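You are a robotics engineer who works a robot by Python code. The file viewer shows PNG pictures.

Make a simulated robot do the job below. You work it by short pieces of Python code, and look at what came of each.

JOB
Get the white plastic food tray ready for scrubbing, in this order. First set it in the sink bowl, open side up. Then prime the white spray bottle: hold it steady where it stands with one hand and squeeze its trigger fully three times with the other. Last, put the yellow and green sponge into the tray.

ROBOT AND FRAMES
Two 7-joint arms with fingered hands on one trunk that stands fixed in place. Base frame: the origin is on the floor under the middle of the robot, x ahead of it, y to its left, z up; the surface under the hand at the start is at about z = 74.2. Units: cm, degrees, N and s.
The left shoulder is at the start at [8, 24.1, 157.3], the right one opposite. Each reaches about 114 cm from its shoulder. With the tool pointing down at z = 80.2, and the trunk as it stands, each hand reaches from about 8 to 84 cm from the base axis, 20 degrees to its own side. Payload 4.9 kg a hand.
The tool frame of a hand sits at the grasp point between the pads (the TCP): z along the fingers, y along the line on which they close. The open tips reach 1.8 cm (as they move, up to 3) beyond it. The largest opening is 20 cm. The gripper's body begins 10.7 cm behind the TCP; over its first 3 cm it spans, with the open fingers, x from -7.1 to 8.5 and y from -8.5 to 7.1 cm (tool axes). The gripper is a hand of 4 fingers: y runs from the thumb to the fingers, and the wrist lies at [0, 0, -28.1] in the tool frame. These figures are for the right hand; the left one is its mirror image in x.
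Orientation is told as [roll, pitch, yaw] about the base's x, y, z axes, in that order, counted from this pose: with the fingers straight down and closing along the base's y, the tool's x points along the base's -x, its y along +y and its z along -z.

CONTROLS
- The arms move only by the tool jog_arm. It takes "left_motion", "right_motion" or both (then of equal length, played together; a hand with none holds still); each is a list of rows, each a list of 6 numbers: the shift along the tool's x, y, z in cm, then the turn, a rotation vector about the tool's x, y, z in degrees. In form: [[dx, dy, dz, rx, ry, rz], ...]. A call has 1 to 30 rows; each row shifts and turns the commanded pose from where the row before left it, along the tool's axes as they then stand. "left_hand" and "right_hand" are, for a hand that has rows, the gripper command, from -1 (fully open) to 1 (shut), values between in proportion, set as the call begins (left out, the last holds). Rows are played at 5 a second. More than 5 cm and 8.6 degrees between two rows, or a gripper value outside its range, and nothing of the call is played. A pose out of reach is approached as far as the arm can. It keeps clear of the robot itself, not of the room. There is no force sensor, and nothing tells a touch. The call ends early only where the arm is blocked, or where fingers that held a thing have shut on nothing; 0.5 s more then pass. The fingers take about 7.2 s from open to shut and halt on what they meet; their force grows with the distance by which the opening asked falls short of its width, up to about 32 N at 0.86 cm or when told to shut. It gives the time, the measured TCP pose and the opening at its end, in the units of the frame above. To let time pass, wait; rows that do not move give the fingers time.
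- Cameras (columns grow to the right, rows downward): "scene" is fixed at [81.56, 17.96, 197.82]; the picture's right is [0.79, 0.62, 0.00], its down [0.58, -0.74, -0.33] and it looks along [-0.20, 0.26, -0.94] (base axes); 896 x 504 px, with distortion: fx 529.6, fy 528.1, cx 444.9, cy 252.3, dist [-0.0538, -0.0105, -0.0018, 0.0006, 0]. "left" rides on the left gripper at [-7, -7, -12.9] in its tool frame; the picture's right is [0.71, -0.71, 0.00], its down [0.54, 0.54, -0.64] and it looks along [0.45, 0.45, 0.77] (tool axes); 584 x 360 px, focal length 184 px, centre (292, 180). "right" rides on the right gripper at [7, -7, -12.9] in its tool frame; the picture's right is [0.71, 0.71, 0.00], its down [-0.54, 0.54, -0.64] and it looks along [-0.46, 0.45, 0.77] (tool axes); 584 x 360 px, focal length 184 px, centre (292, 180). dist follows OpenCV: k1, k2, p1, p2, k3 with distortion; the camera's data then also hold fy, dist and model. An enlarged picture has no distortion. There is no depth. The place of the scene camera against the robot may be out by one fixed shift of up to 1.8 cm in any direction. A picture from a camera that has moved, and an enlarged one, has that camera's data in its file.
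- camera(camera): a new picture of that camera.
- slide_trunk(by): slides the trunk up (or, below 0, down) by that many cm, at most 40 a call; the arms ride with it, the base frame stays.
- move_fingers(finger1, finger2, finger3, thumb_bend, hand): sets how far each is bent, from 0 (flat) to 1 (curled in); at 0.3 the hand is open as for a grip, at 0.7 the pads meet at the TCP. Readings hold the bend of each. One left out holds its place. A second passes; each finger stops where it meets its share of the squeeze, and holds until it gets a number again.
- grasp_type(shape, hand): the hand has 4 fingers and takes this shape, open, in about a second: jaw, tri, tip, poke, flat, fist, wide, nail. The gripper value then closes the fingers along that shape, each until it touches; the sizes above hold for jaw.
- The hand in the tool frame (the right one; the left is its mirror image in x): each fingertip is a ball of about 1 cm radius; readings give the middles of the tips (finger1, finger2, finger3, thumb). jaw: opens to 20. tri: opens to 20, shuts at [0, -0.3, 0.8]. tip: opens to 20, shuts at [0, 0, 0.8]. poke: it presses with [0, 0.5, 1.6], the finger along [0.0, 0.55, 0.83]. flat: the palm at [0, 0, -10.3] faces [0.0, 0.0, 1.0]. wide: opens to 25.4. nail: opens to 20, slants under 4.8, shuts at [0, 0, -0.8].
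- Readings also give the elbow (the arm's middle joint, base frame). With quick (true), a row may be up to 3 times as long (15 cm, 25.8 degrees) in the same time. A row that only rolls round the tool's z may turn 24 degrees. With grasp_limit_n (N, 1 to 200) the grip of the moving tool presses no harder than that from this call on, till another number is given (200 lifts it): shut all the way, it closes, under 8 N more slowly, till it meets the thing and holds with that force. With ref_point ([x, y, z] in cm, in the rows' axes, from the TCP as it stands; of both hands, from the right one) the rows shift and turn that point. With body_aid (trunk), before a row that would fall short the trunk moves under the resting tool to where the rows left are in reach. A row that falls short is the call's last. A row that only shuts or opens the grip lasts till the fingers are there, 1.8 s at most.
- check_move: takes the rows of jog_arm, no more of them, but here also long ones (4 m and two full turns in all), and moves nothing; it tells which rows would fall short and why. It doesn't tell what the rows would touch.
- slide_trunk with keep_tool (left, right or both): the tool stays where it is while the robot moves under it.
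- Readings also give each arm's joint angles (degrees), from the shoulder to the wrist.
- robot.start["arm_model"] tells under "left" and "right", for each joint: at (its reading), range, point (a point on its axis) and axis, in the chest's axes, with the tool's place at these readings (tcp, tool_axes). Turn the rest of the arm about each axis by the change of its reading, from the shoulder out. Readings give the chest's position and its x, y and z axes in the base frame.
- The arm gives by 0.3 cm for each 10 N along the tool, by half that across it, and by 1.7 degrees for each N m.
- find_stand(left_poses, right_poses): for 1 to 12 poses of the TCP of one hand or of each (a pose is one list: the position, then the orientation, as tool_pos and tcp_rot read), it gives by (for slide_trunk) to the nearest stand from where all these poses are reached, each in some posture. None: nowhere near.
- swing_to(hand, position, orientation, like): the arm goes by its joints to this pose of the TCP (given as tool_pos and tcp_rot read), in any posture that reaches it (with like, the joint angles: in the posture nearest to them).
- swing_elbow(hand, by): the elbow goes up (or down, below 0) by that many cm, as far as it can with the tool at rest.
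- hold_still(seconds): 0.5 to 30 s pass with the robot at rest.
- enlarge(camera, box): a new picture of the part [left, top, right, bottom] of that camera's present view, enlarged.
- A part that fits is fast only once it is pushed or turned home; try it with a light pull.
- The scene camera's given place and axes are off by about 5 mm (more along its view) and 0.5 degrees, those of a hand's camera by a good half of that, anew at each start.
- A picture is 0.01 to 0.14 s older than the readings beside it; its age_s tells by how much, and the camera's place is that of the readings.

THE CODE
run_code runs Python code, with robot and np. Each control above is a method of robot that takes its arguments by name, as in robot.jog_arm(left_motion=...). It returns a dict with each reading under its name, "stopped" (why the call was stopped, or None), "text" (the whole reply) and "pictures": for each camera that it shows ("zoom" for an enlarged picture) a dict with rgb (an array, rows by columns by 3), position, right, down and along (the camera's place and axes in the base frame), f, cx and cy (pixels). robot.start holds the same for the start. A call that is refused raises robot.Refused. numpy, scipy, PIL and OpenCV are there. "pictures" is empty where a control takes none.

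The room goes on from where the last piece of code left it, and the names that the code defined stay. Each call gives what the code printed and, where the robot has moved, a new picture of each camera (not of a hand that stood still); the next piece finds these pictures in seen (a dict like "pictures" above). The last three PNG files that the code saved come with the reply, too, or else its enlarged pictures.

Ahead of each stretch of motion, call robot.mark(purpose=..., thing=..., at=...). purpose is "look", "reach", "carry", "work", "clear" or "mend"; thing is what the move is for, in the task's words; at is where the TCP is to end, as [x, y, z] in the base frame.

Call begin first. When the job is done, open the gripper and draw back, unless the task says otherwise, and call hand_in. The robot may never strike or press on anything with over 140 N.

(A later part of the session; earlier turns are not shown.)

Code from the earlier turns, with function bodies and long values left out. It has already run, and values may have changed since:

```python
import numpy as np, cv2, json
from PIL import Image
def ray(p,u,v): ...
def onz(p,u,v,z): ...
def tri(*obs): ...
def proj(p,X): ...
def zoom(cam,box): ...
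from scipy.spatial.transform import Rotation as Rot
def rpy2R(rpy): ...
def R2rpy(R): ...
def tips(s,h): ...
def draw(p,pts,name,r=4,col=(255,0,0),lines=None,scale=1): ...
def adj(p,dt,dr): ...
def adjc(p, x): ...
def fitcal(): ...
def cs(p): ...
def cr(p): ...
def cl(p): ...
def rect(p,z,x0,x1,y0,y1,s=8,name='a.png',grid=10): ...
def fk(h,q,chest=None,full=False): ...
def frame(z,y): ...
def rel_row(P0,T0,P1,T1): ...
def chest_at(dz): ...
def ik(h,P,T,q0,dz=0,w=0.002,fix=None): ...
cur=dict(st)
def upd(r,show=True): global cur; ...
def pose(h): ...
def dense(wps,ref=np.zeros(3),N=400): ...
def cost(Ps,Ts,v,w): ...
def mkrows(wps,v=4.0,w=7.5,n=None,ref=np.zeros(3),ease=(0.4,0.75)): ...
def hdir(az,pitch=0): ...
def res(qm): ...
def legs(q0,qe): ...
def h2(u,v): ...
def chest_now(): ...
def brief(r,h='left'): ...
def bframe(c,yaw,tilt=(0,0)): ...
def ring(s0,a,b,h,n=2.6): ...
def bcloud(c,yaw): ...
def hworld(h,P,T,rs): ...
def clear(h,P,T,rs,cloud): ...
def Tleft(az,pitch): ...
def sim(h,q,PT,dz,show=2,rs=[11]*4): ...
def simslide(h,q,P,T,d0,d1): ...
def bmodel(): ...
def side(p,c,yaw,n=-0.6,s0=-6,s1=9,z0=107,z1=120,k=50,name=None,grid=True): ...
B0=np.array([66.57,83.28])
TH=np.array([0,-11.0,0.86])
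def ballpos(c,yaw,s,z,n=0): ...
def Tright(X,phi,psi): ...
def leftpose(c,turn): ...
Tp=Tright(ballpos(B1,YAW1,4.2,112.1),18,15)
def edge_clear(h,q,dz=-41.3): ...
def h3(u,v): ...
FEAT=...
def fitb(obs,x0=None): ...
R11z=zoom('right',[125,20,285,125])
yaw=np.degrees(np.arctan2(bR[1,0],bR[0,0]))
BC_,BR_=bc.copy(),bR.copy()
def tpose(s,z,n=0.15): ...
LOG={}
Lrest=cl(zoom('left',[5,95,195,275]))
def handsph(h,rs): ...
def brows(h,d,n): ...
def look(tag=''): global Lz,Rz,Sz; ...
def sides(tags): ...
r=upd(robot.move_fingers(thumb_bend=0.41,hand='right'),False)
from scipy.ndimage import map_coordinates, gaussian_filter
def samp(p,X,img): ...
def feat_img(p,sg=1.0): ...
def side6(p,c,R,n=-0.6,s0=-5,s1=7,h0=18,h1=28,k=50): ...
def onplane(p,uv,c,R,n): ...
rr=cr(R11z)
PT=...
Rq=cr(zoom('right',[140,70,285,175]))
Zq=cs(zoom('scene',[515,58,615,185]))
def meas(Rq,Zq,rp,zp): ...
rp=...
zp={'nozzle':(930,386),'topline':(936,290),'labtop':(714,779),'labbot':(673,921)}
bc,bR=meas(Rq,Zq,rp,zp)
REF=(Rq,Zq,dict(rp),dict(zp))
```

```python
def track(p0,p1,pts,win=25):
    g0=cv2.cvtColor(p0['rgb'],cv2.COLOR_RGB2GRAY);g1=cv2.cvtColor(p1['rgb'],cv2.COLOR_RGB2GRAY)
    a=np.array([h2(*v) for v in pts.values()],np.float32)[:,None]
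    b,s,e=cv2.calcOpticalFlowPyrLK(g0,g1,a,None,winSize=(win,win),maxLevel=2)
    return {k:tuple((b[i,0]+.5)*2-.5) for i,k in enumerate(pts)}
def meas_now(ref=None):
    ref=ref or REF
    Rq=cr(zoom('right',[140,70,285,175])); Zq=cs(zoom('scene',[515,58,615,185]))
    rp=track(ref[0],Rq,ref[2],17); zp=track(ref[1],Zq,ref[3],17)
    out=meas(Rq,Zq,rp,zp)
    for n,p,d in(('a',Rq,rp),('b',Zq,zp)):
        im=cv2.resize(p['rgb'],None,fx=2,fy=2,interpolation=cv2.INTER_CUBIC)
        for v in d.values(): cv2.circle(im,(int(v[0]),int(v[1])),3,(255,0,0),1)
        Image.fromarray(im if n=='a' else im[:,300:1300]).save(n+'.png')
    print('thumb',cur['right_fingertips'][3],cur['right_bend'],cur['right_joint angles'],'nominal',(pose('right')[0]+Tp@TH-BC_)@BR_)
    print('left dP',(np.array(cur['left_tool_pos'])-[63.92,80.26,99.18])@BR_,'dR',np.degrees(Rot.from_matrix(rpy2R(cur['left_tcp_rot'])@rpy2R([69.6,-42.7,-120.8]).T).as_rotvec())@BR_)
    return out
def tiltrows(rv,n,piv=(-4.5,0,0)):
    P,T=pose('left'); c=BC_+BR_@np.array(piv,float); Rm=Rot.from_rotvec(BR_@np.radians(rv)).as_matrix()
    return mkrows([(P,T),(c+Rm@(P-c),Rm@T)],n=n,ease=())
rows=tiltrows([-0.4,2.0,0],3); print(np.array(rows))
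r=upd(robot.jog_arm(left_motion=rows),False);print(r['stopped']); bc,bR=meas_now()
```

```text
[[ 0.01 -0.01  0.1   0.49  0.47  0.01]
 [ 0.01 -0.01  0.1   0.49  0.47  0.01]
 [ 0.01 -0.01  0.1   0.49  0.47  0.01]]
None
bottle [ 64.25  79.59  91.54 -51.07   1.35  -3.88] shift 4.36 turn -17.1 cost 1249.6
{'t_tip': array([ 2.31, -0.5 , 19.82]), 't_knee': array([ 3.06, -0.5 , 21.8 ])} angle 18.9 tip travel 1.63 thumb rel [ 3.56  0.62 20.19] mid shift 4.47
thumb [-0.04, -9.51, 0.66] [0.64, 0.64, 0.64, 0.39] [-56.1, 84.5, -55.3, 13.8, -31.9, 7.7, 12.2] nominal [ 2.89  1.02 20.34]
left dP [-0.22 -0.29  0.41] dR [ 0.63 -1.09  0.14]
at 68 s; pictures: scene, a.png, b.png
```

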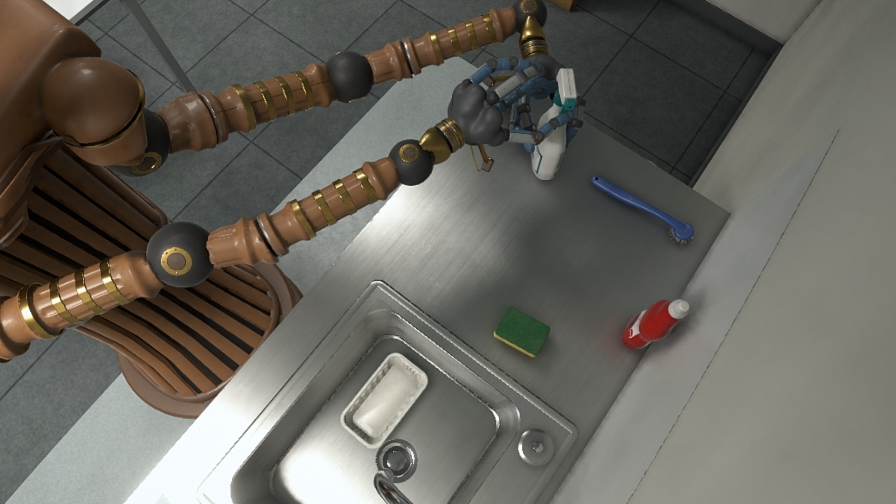

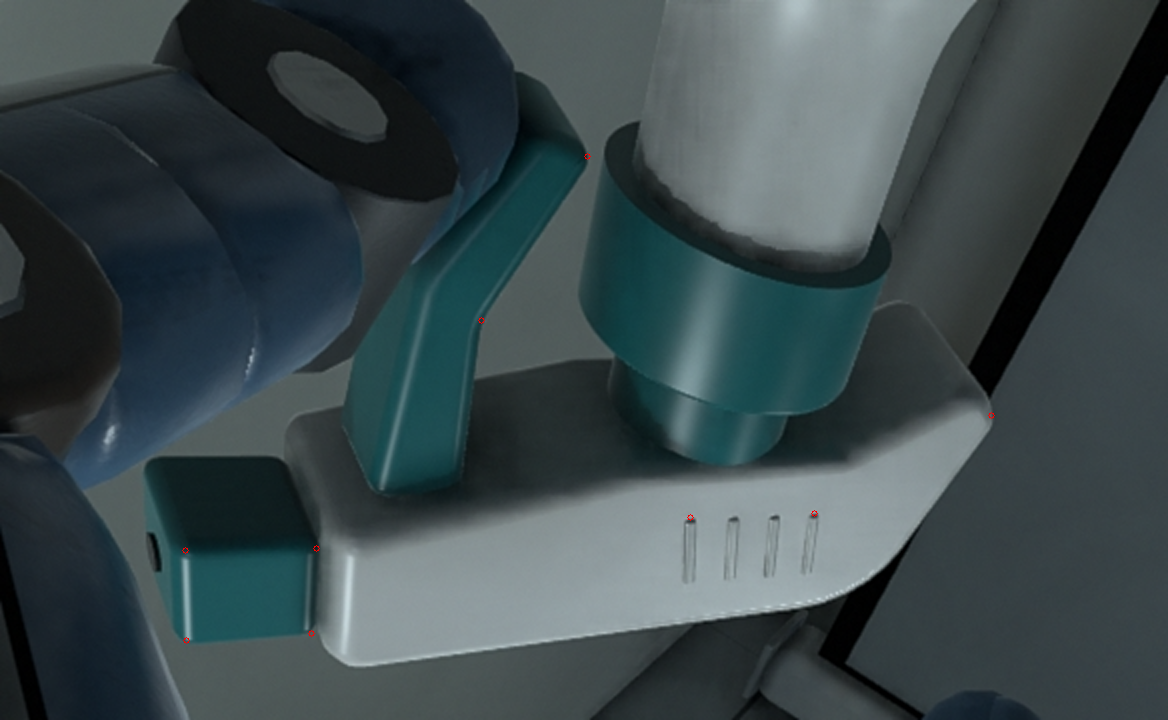

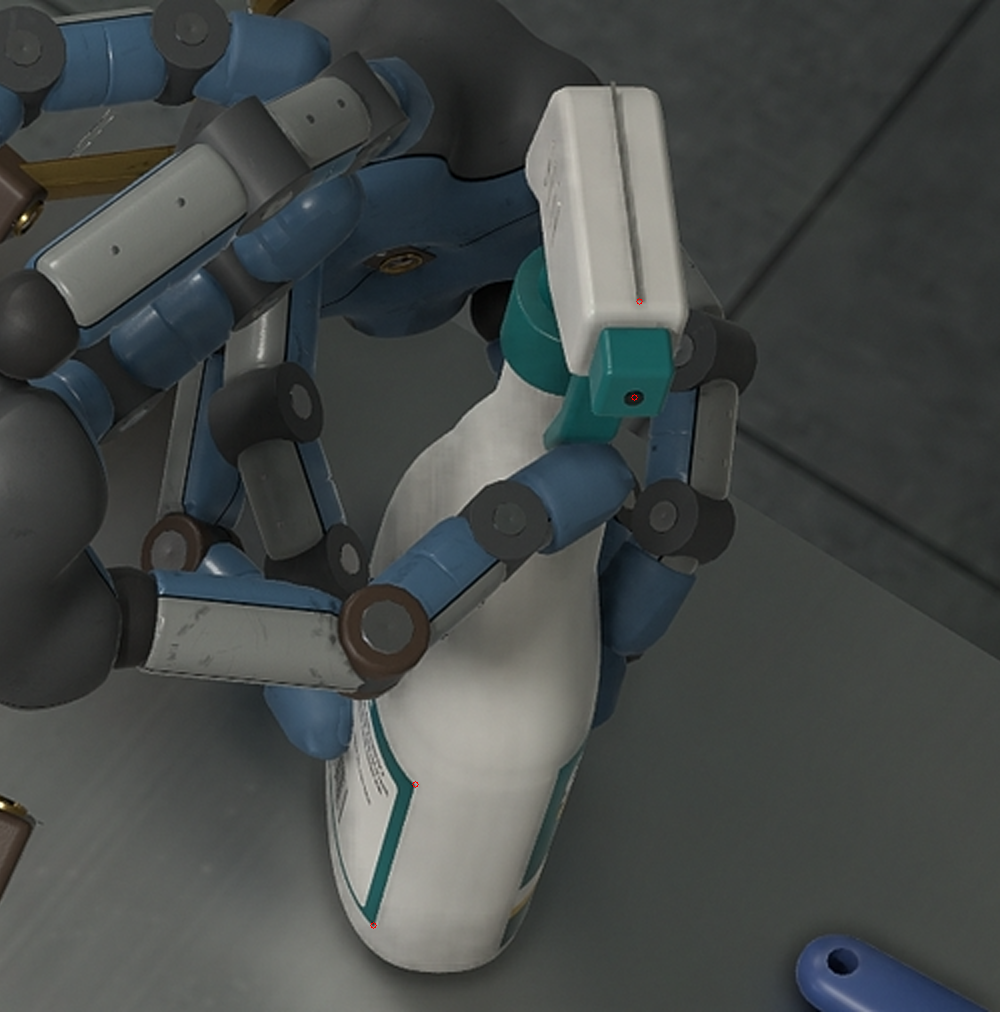

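```python
Rq=cr(zoom('right',[140,70,285,175])); Zq=cs(zoom('scene',[515,58,615,185]))
rp={'g1b':(690,518),'g4b':(814,513),'g1t':(688,584),'nz_fb':(185,550),'nz_ft':(186,640),'nz_rt':(311,633),'nz_rb':(316,548),'tail':(992,415),'t_tip':(587,157),'t_knee':(481,322)}
zp={'nozzle':(934,397),'topline':(939,301),'labtop':(715,784),'labbot':(673,925)}
bc,bR=meas(Rq,Zq,rp,zp); REF2=(Rq,Zq,dict(rp),dict(zp)); curP=dict(cur)
def track(p0,p1,pts,win=12,sr=22):
    out={}
    for k,v in pts.items():
        u=np.array(h2(*v)); x,y=u.round().astype(int); pad=win+sr+2
        a=cv2.copyMakeBorder(p0['rgb'],pad,pad,pad,pad,cv2.BORDER_REPLICATE); b=cv2.copyMakeBorder(p1['rgb'],pad,pad,pad,pad,cv2.BORDER_REPLICATE)
        t=a[y+pad-win:y+pad+win+1,x+pad-win:x+pad+win+1]; w=b[y+pad-win-sr:y+pad+win+sr+1,x+pad-win-sr:x+pad+win+sr+1]
        m=cv2.matchTemplate(w,t,cv2.TM_CCOEFF_NORMED); m4=cv2.resize(m,None,fx=5,fy=5,interpolation=cv2.INTER_CUBIC); _,mx,_,loc=cv2.minMaxLoc(m4)
        d=(np.array(loc)+.5)/5-.5-sr
        if mx>0.8 or k.startswith('t_'): out[k]=tuple((u+d+.5)*2-.5)
    return out
meas(Rq,Zq,track(REF[0],Rq,REF[2],17),track(REF[1],Zq,REF[3],17))
Image.fromarray(np.hstack([side6(REF[0],*meas(*REF)),side6(Rq,bc,bR)])).save('a.png')
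```

```text
bottle [ 64.57  79.66  91.46 -55.96   1.06  -4.26] shift 4.14 turn -22.0 cost 6.6
{'t_tip': array([ 2.25, -0.5 , 20.07]), 't_knee': array([ 3.05, -0.5 , 22.09])} angle 19.9 tip travel 1.71 thumb rel [ 3.55  0.4  20.27] mid shift 4.03
bottle [ 64.58  79.65  91.45 -55.88   1.07  -4.27] shift 4.14 turn -21.9 cost 6.8
{'t_tip': array([ 2.23, -0.5 , 20.08]), 't_knee': array([ 3.05, -0.5 , 22.08])} angle 20.4 tip travel 1.72 thumb rel [ 3.55  0.4  20.28] mid shift 4.03
bottle [ 64.57  79.7   91.55 -56.42   1.26  -4.66] shift 4.1 turn -22.4 cost 12.6
{'t_tip': array([ 2.23, -0.5 , 20.12]), 't_knee': array([ 3.04, -0.5 , 22.13])} angle 20.0 tip travel 1.73 thumb rel [ 3.73  0.46 20.15] mid shift 4.02
at 68 s; pictures: a.png
```

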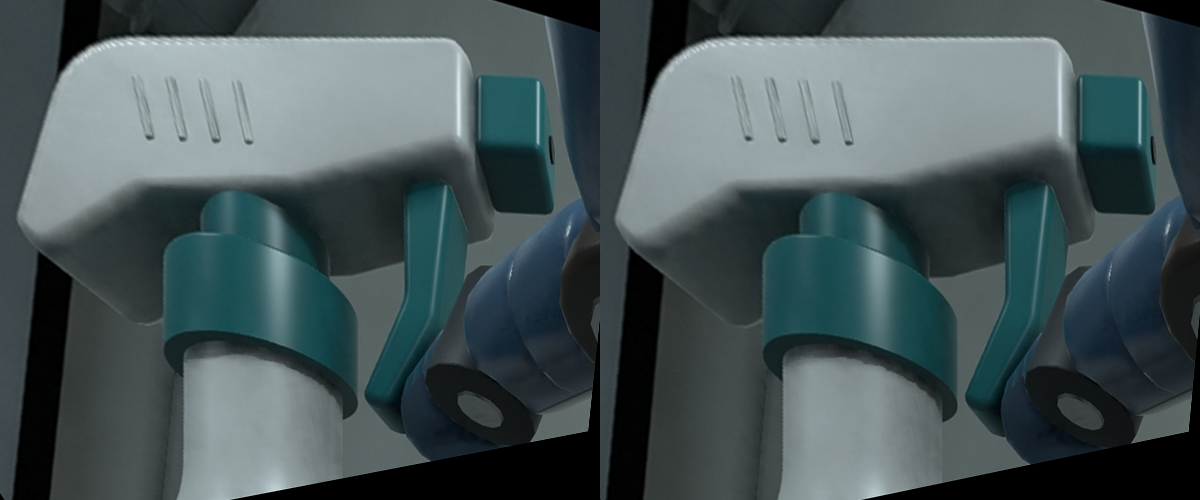

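```python
def srows(d,w):
    T=pose('right')[1]; v=Tp.T@(BR_@np.array(d,float)); w=np.array(w,float)/sum(w)
    return [[float(x) for x in v*a]+[0.,0.,0.] for a in w]
robot.mark(purpose='work',thing="white spray bottle's trigger",at=[float(x) for x in pose('right')[0]+BR_@[5.2,1.0,-0.4]])
r=upd(robot.jog_arm(right_motion=srows([5.7,1.75,-0.6],[0.7,1,1,1,1,0.7])),False);print(r['stopped']); look('rel1')
Zq=cs(zoom('scene',[515,58,615,185])); draw(Zq,None,'c.png',scale=2)
Image.fromarray(np.hstack([side6(cr(R11z),BC_,BR_),side6(Rz,BC_,BR_),side6(Lrest,BC_,BR_),side6(Lz,BC_,BR_)])[::1,::1]).save('a.png')
```

```text
None
thumb in bottle frame [ 5.96 -0.55 20.9 ] [ 67.58  74.69 112.16] [0.0, -7.74, 0.86] [0.64, 0.64, 0.64, 0.44] [-43.2, 82.8, -70.9, 32.2, -30.9, 3.3, 25.9]
   left dP [ 0.44 -0.25  0.06] dR [-0.36  1.38  0.03] [[-4.26, -0.09, 0.62], [0.31, 4.9, 0.63], [5.31, 0.19, 0.65], [0.0, -4.34, 0.56]]
   right nominal tip [ 8.22  1.65 20.06] dR [0.21 0.1  0.15]
at 70 s; pictures: scene, right, left, b.png, c.png
```

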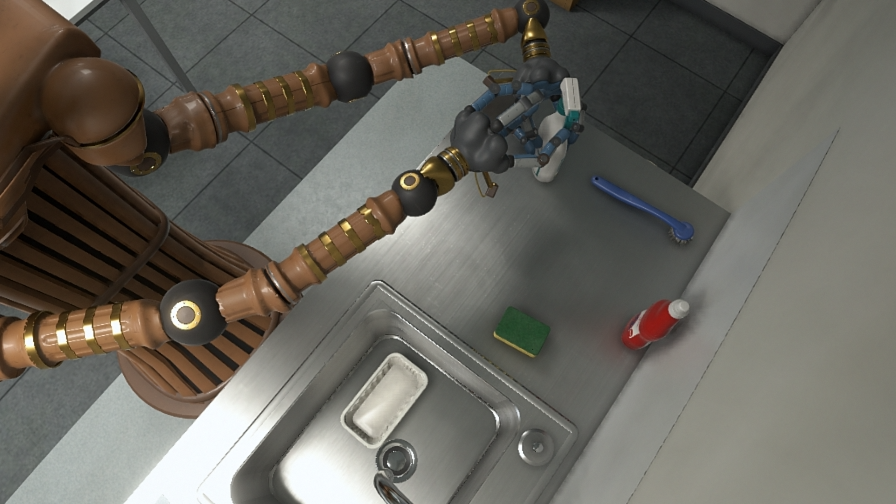

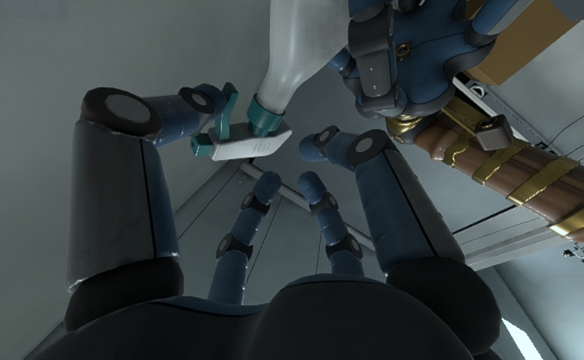

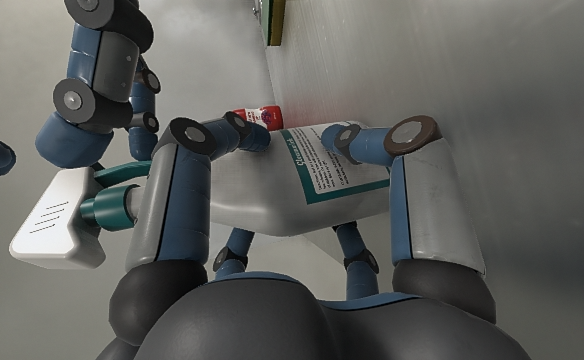

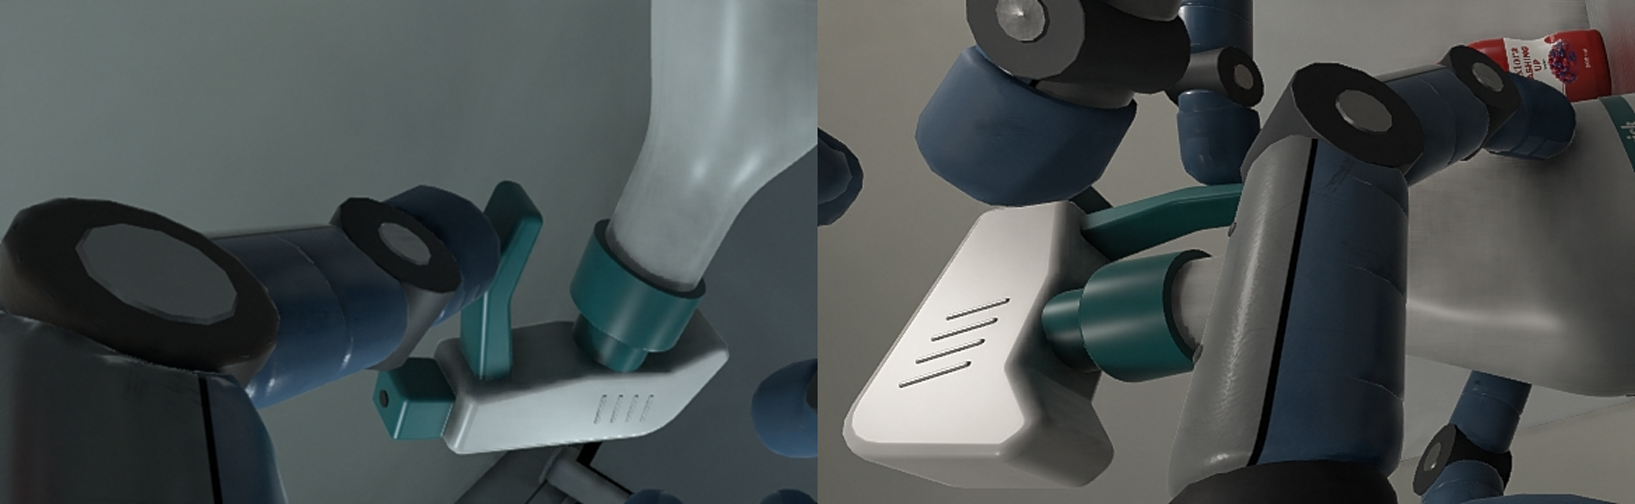

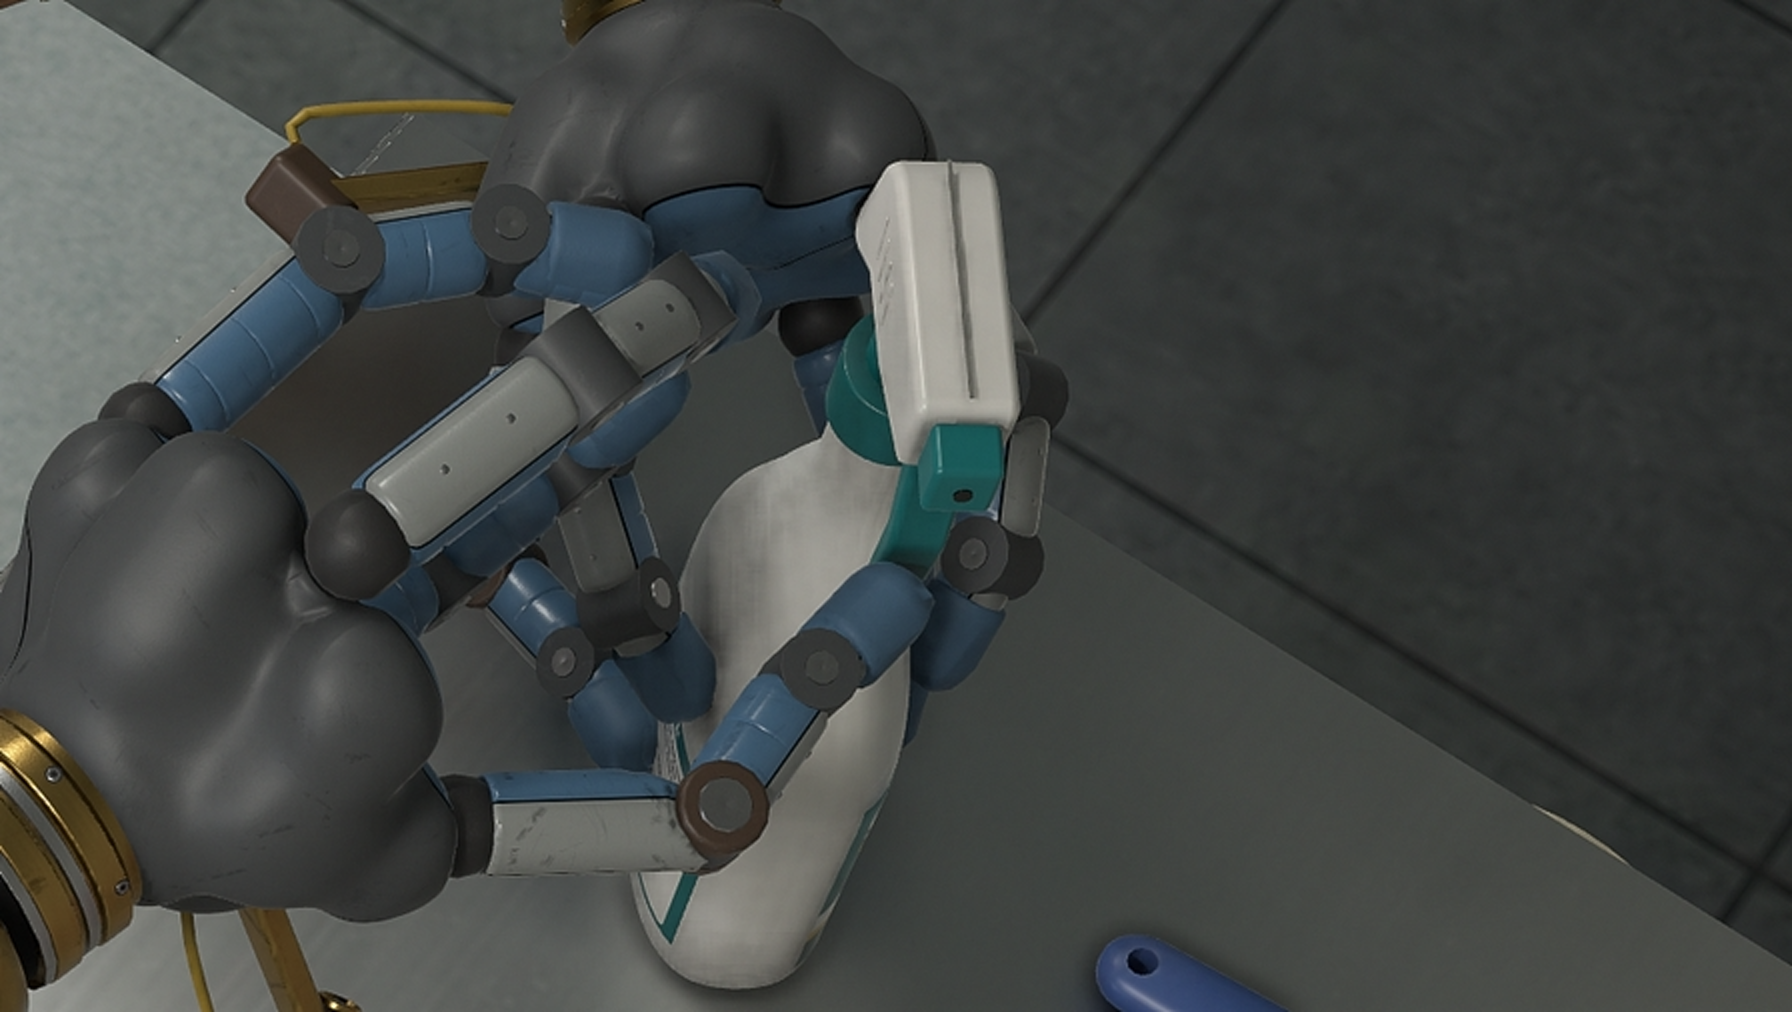

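```python
def h14(u,v,off=0): return ((u+.5)/1.4-.5-off,(v+.5)/1.4-.5)
obs=[('nozzle',Zq,h2(962,495)),('topline',Zq,h2(974,398)),('labbot',Zq,h2(671,941)),('nozzle',Rz,h14(384,398)),('g1b',Rz,h14(604,395)),('g4b',Rz,h14(651,394)),('tail',Rz,h14(729,355)),('groove1',Lz,h14(1009,299,584)),('groove4',Lz,h14(899,386,584))]
bc,bR=fitb(obs)
print('thumb rel',(tips(cur,'right')[3]-bc)@bR,'trigger tip',onplane(Rz,h14(542,219),bc,bR,-0.5),FEAT['t_tip'])
print('trigger centre in BC_ frame',(bc+bR@[4.45,0.08,20.7]-BC_)@BR_)
for d in([-5.3,-2.2,0.6],[-5.6,-2.3,0.6]):
    print(robot.check_move(right_motion=srows([-0.1,0.55,0],[1])+srows(d,[1]*7))['text'].split('\n')[0])
```

```text
bottle [ 64.64  79.59  91.28 -56.64  -0.89   0.32] shift 4.16 turn -22.6 cost 12.5
thumb rel [ 5.6  -0.56 20.91] trigger tip [ 4.01 -0.5  19.89] [ 3.94 -0.5  19.87]
trigger centre in BC_ frame [ 4.81  0.08 20.7 ]
every row is in reach
every row is in reach
at 70 s; pictures: scene
```

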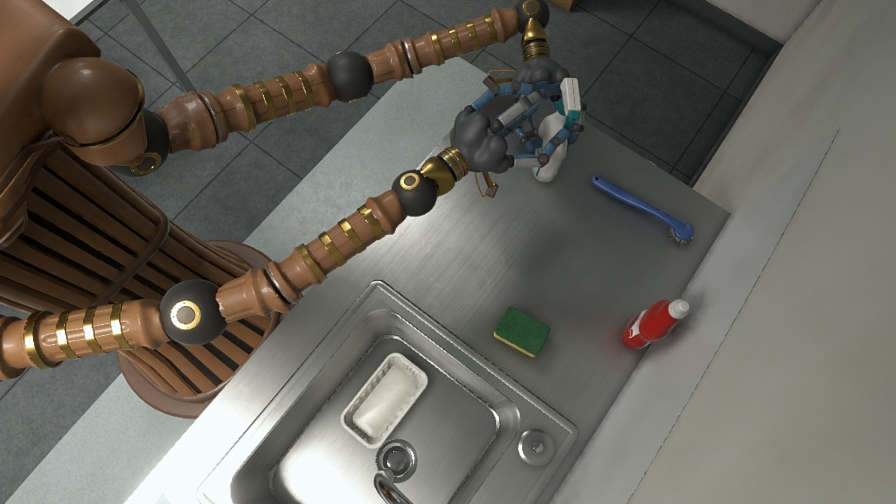

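```python
W=[0.8,1,1,1,1,0.8,0.5]
robot.mark(purpose='work',thing="white spray bottle's trigger",at=[float(x) for x in curP['right_tool_pos']])
r=upd(robot.jog_arm(right_motion=srows([0,0.65,-0.15],[1])+srows([-5.4,-2.3,0.7],W)+[[0.]*6]),False);print(r['stopped'])
bc,bR=meas_now(REF2)
```

```text
None
bottle [ 64.67  79.59  91.43 -57.39   0.04  -4.22] shift 4.15 turn -23.4 cost 6.3
{'t_tip': array([ 2.31, -0.5 , 20.03]), 't_knee': array([ 3.1 , -0.5 , 22.08])} angle 19.1 tip travel 1.64 thumb rel [ 3.49 -0.05 20.65] mid shift 3.76
thumb [0.0, -9.17, 0.8] [0.64, 0.64, 0.64, 0.4] [-53.5, 84.0, -60.9, 18.8, -32.7, 5.2, 17.8] nominal [ 3.21  1.06 20.51]
left dP [-0.2  -0.31  0.37] dR [ 0.29 -0.84  0.  ]
at 72 s; pictures: scene, right, left, a.png, b.png
```

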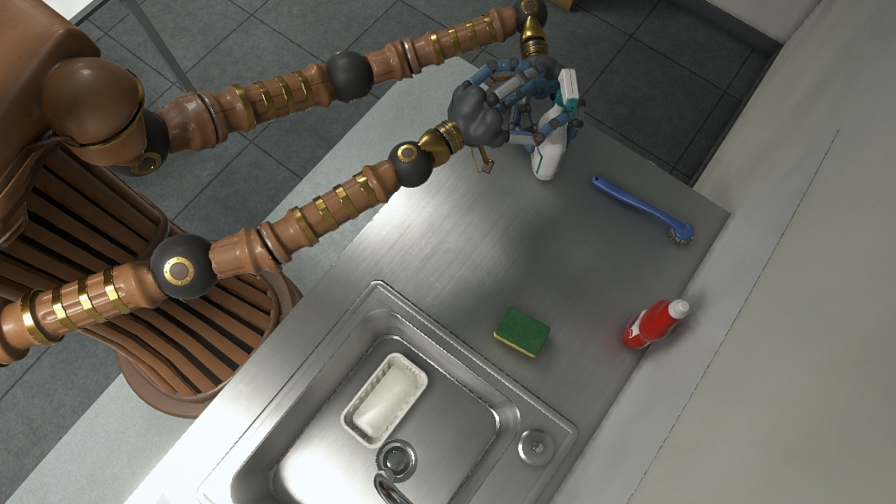

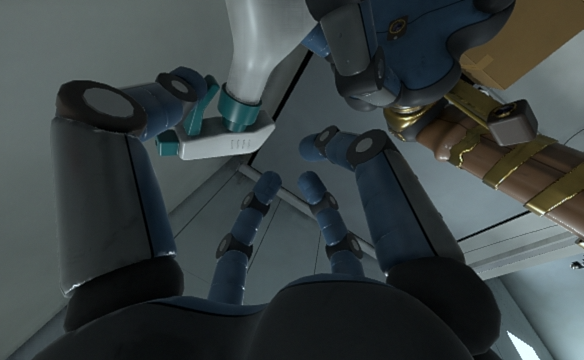

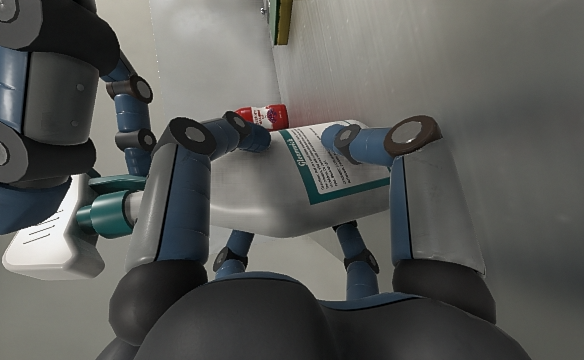

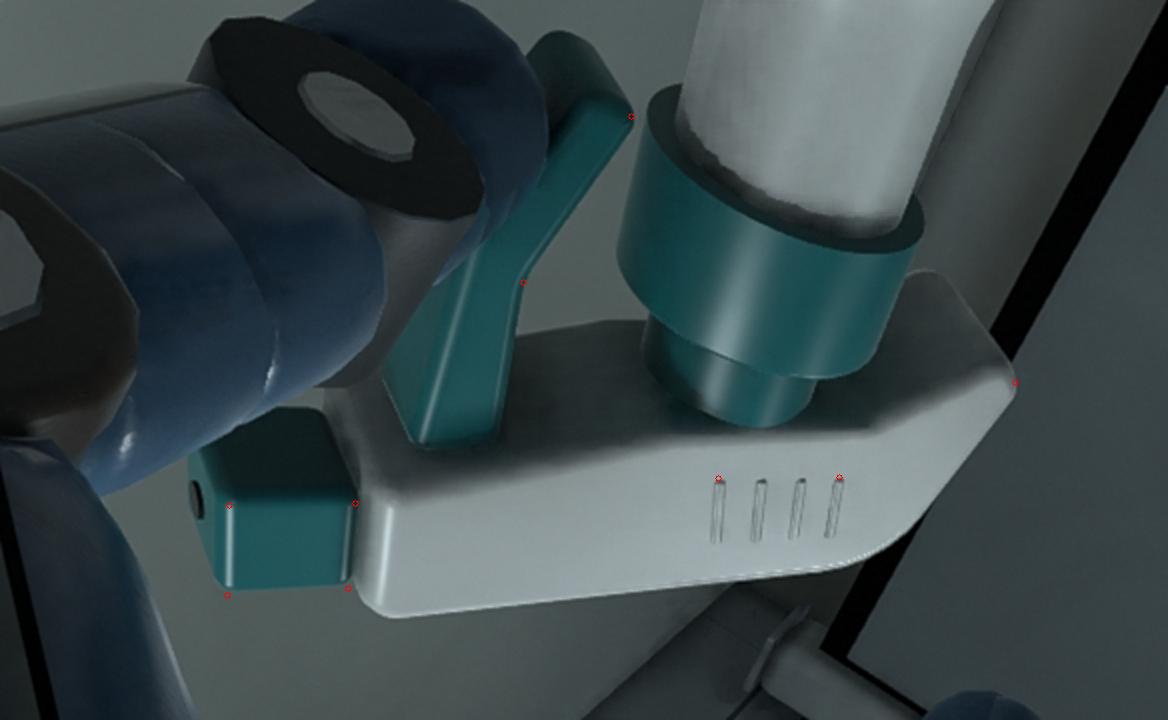

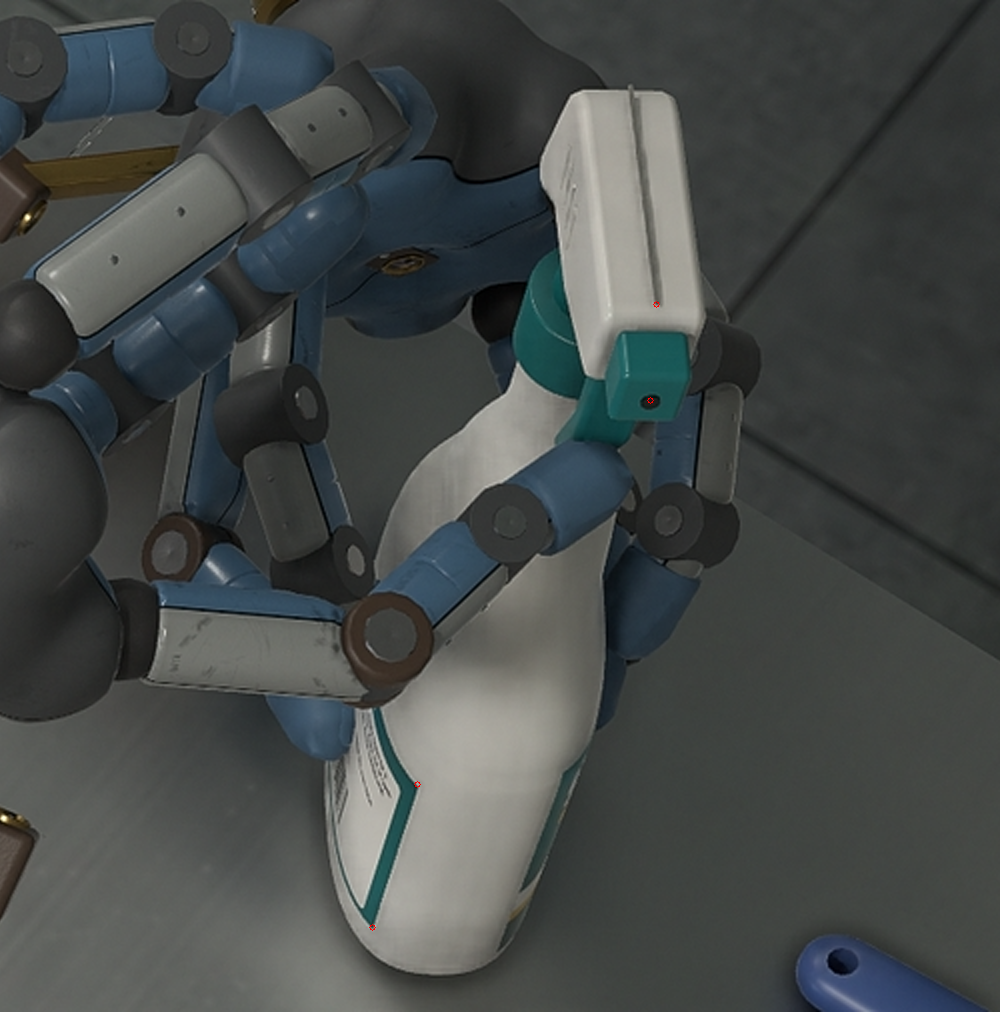

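```python
Rq=cr(zoom('right',[140,70,285,175])); Zq=cs(zoom('scene',[515,58,615,185]))
rp={'g1b':(720,478),'g4b':(840,477),'g1t':(716,544),'nz_fb':(230,505),'nz_ft':(228,589),'nz_rt':(347,583),'nz_rb':(354,501),'tail':(1017,384),'t_tip':(635,117),'t_knee':(523,283)}
zp={'nozzle':(950,401),'topline':(956,304),'labtop':(717,784),'labbot':(672,927)}
bc,bR=meas(Rq,Zq,rp,zp); REF3=(Rq,Zq,dict(rp),dict(zp))
trav=np.linalg.norm(onplane(Rq,h2(*rp['t_tip']),bc,bR,-0.5)-FEAT['t_tip'])
Image.fromarray(np.hstack([side6(REF2[0],*meas(*REF2)),side6(Rq,bc,bR)])).save('a.png')
if trav>1.66:
    robot.mark(purpose='work',thing="white spray bottle's trigger",at=[float(x) for x in pose('right')[0]+BR_@[5.0,1.3,-0.5]])
    r=upd(robot.jog_arm(right_motion=srows([5.5,2.3,-0.7],[0.7,1,1,1,1,0.7])),False);print(r['stopped']); look('rel2')
```

```text
bottle [ 64.62  79.62  91.4  -57.16  -0.02  -4.12] shift 4.15 turn -23.2 cost 9.4
{'t_tip': array([ 2.29, -0.5 , 20.06]), 't_knee': array([ 3.11, -0.5 , 22.11])} angle 19.8 tip travel 1.66 thumb rel [ 3.5  -0.05 20.68] mid shift 3.77
bottle [ 64.57  79.66  91.46 -55.96   1.06  -4.26] shift 4.14 turn -22.0 cost 6.6
{'t_tip': array([ 2.25, -0.5 , 20.07]), 't_knee': array([ 3.05, -0.5 , 22.09])} angle 19.9 tip travel 1.71 thumb rel [ 3.61  0.31 20.61] mid shift 4.03
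at 72 s; pictures: a.png
```

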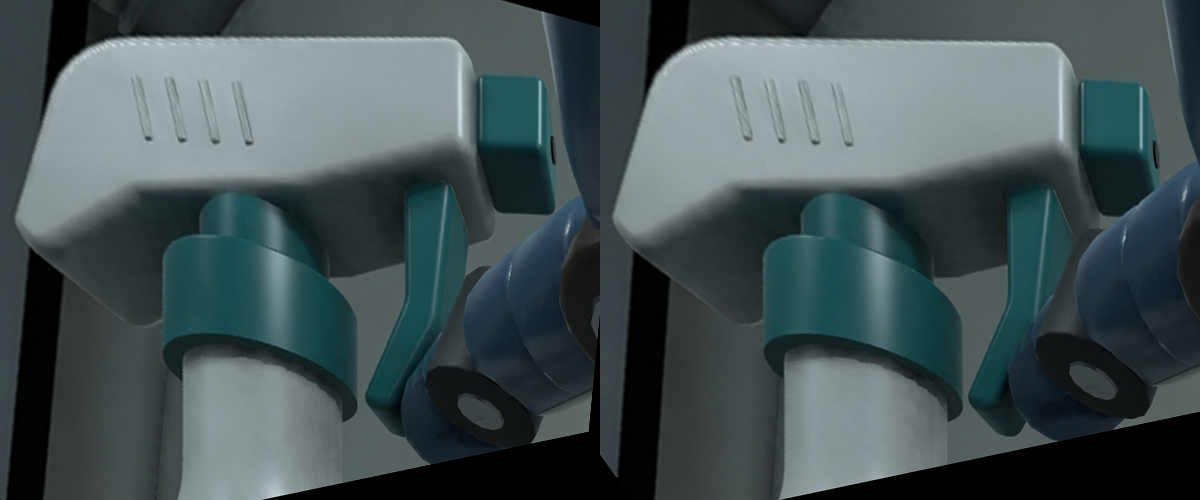

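```python
robot.mark(purpose='work',thing="white spray bottle's trigger",at=[float(x) for x in pose('right')[0]+BR_@[5.0,1.3,-0.5]])
r=upd(robot.jog_arm(right_motion=srows([5.5,2.3,-0.8],[0.7,1,1,1,1,0.7])),False);print(r['stopped']); look('rel2')
```

```text
None
thumb in bottle frame [ 5.83  0.25 20.64] [ 68.19  75.23 111.89] [0.02, -7.69, 0.82] [0.64, 0.64, 0.64, 0.44] [-46.3, 82.4, -64.4, 26.0, -32.2, 7.2, 21.0]
   left dP [ 0.28 -0.1   0.12] dR [-0.58  1.36 -0.04] [[-4.29, -0.07, 0.62], [0.31, 4.9, 0.63], [5.31, 0.19, 0.65], [0.0, -4.34, 0.56]]
   right nominal tip [ 8.1   2.51 19.8 ] dR [ 0.24 -0.    0.15]
at 74 s; pictures: scene, right, left, b.png, c.png
```

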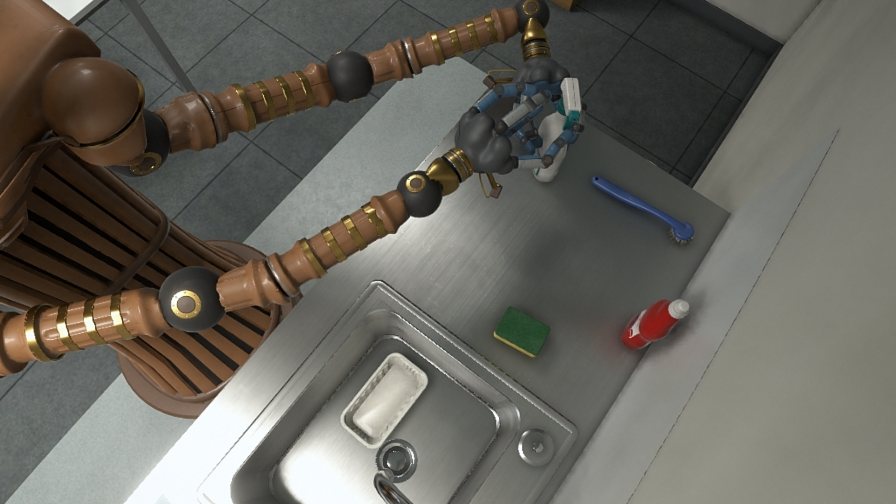

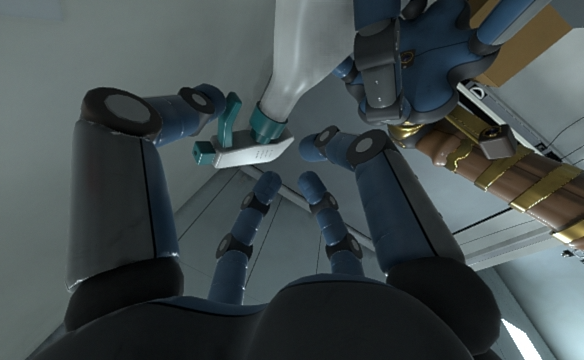

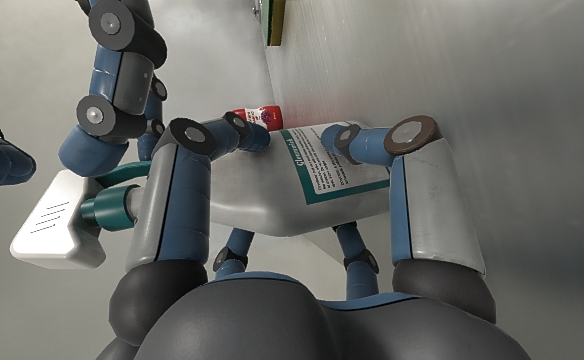

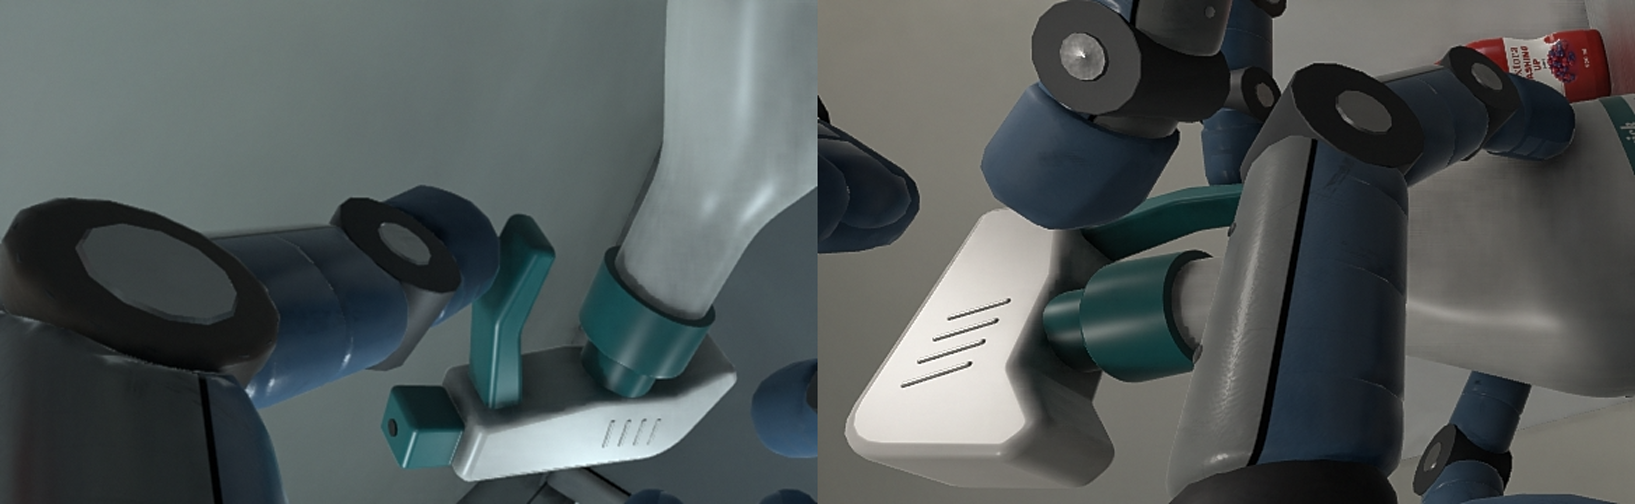

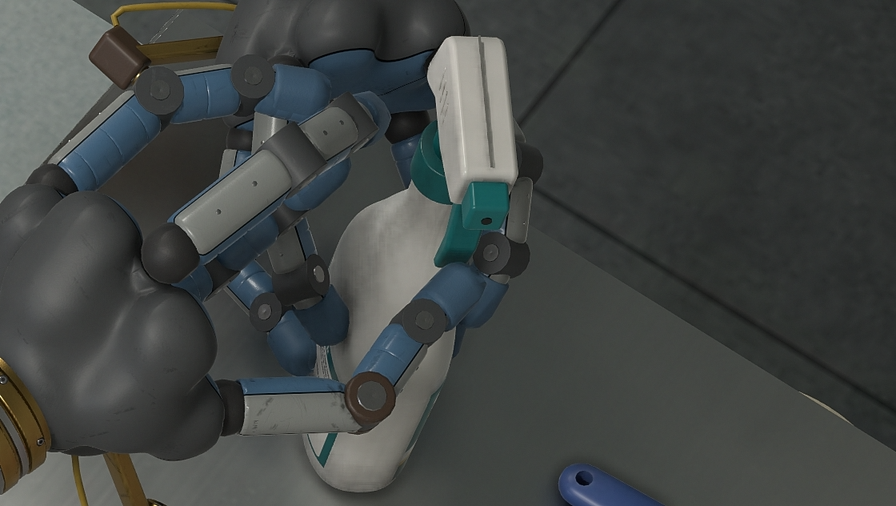

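```python
robot.mark(purpose='work',thing="white spray bottle's trigger",at=[float(x) for x in curP['right_tool_pos']])
r=upd(robot.jog_arm(right_motion=srows([-5.55,-2.3,0.7],W)+[[0.]*6]),False);print(r['stopped'])
bc,bR=meas_now(REF3)
```

```text
None
bottle [ 64.61  79.58  91.54 -56.95   0.2   -3.86] shift 4.19 turn -22.9 cost 9.1
{'t_tip': array([ 2.27, -0.5 , 20.08]), 't_knee': array([ 3.09, -0.5 , 22.11])} angle 20.0 tip travel 1.68 thumb rel [ 3.45 -0.11 20.46] mid shift 3.87
thumb [-0.01, -9.21, 0.83] [0.64, 0.64, 0.64, 0.4] [-52.7, 83.8, -62.6, 20.3, -32.4, 4.4, 19.3] nominal [ 3.3   0.85 20.43]
left dP [-0.19 -0.22  0.28] dR [ 0.2  -0.88 -0.1 ]
at 75 s; pictures: scene, right, left, a.png, b.png
```

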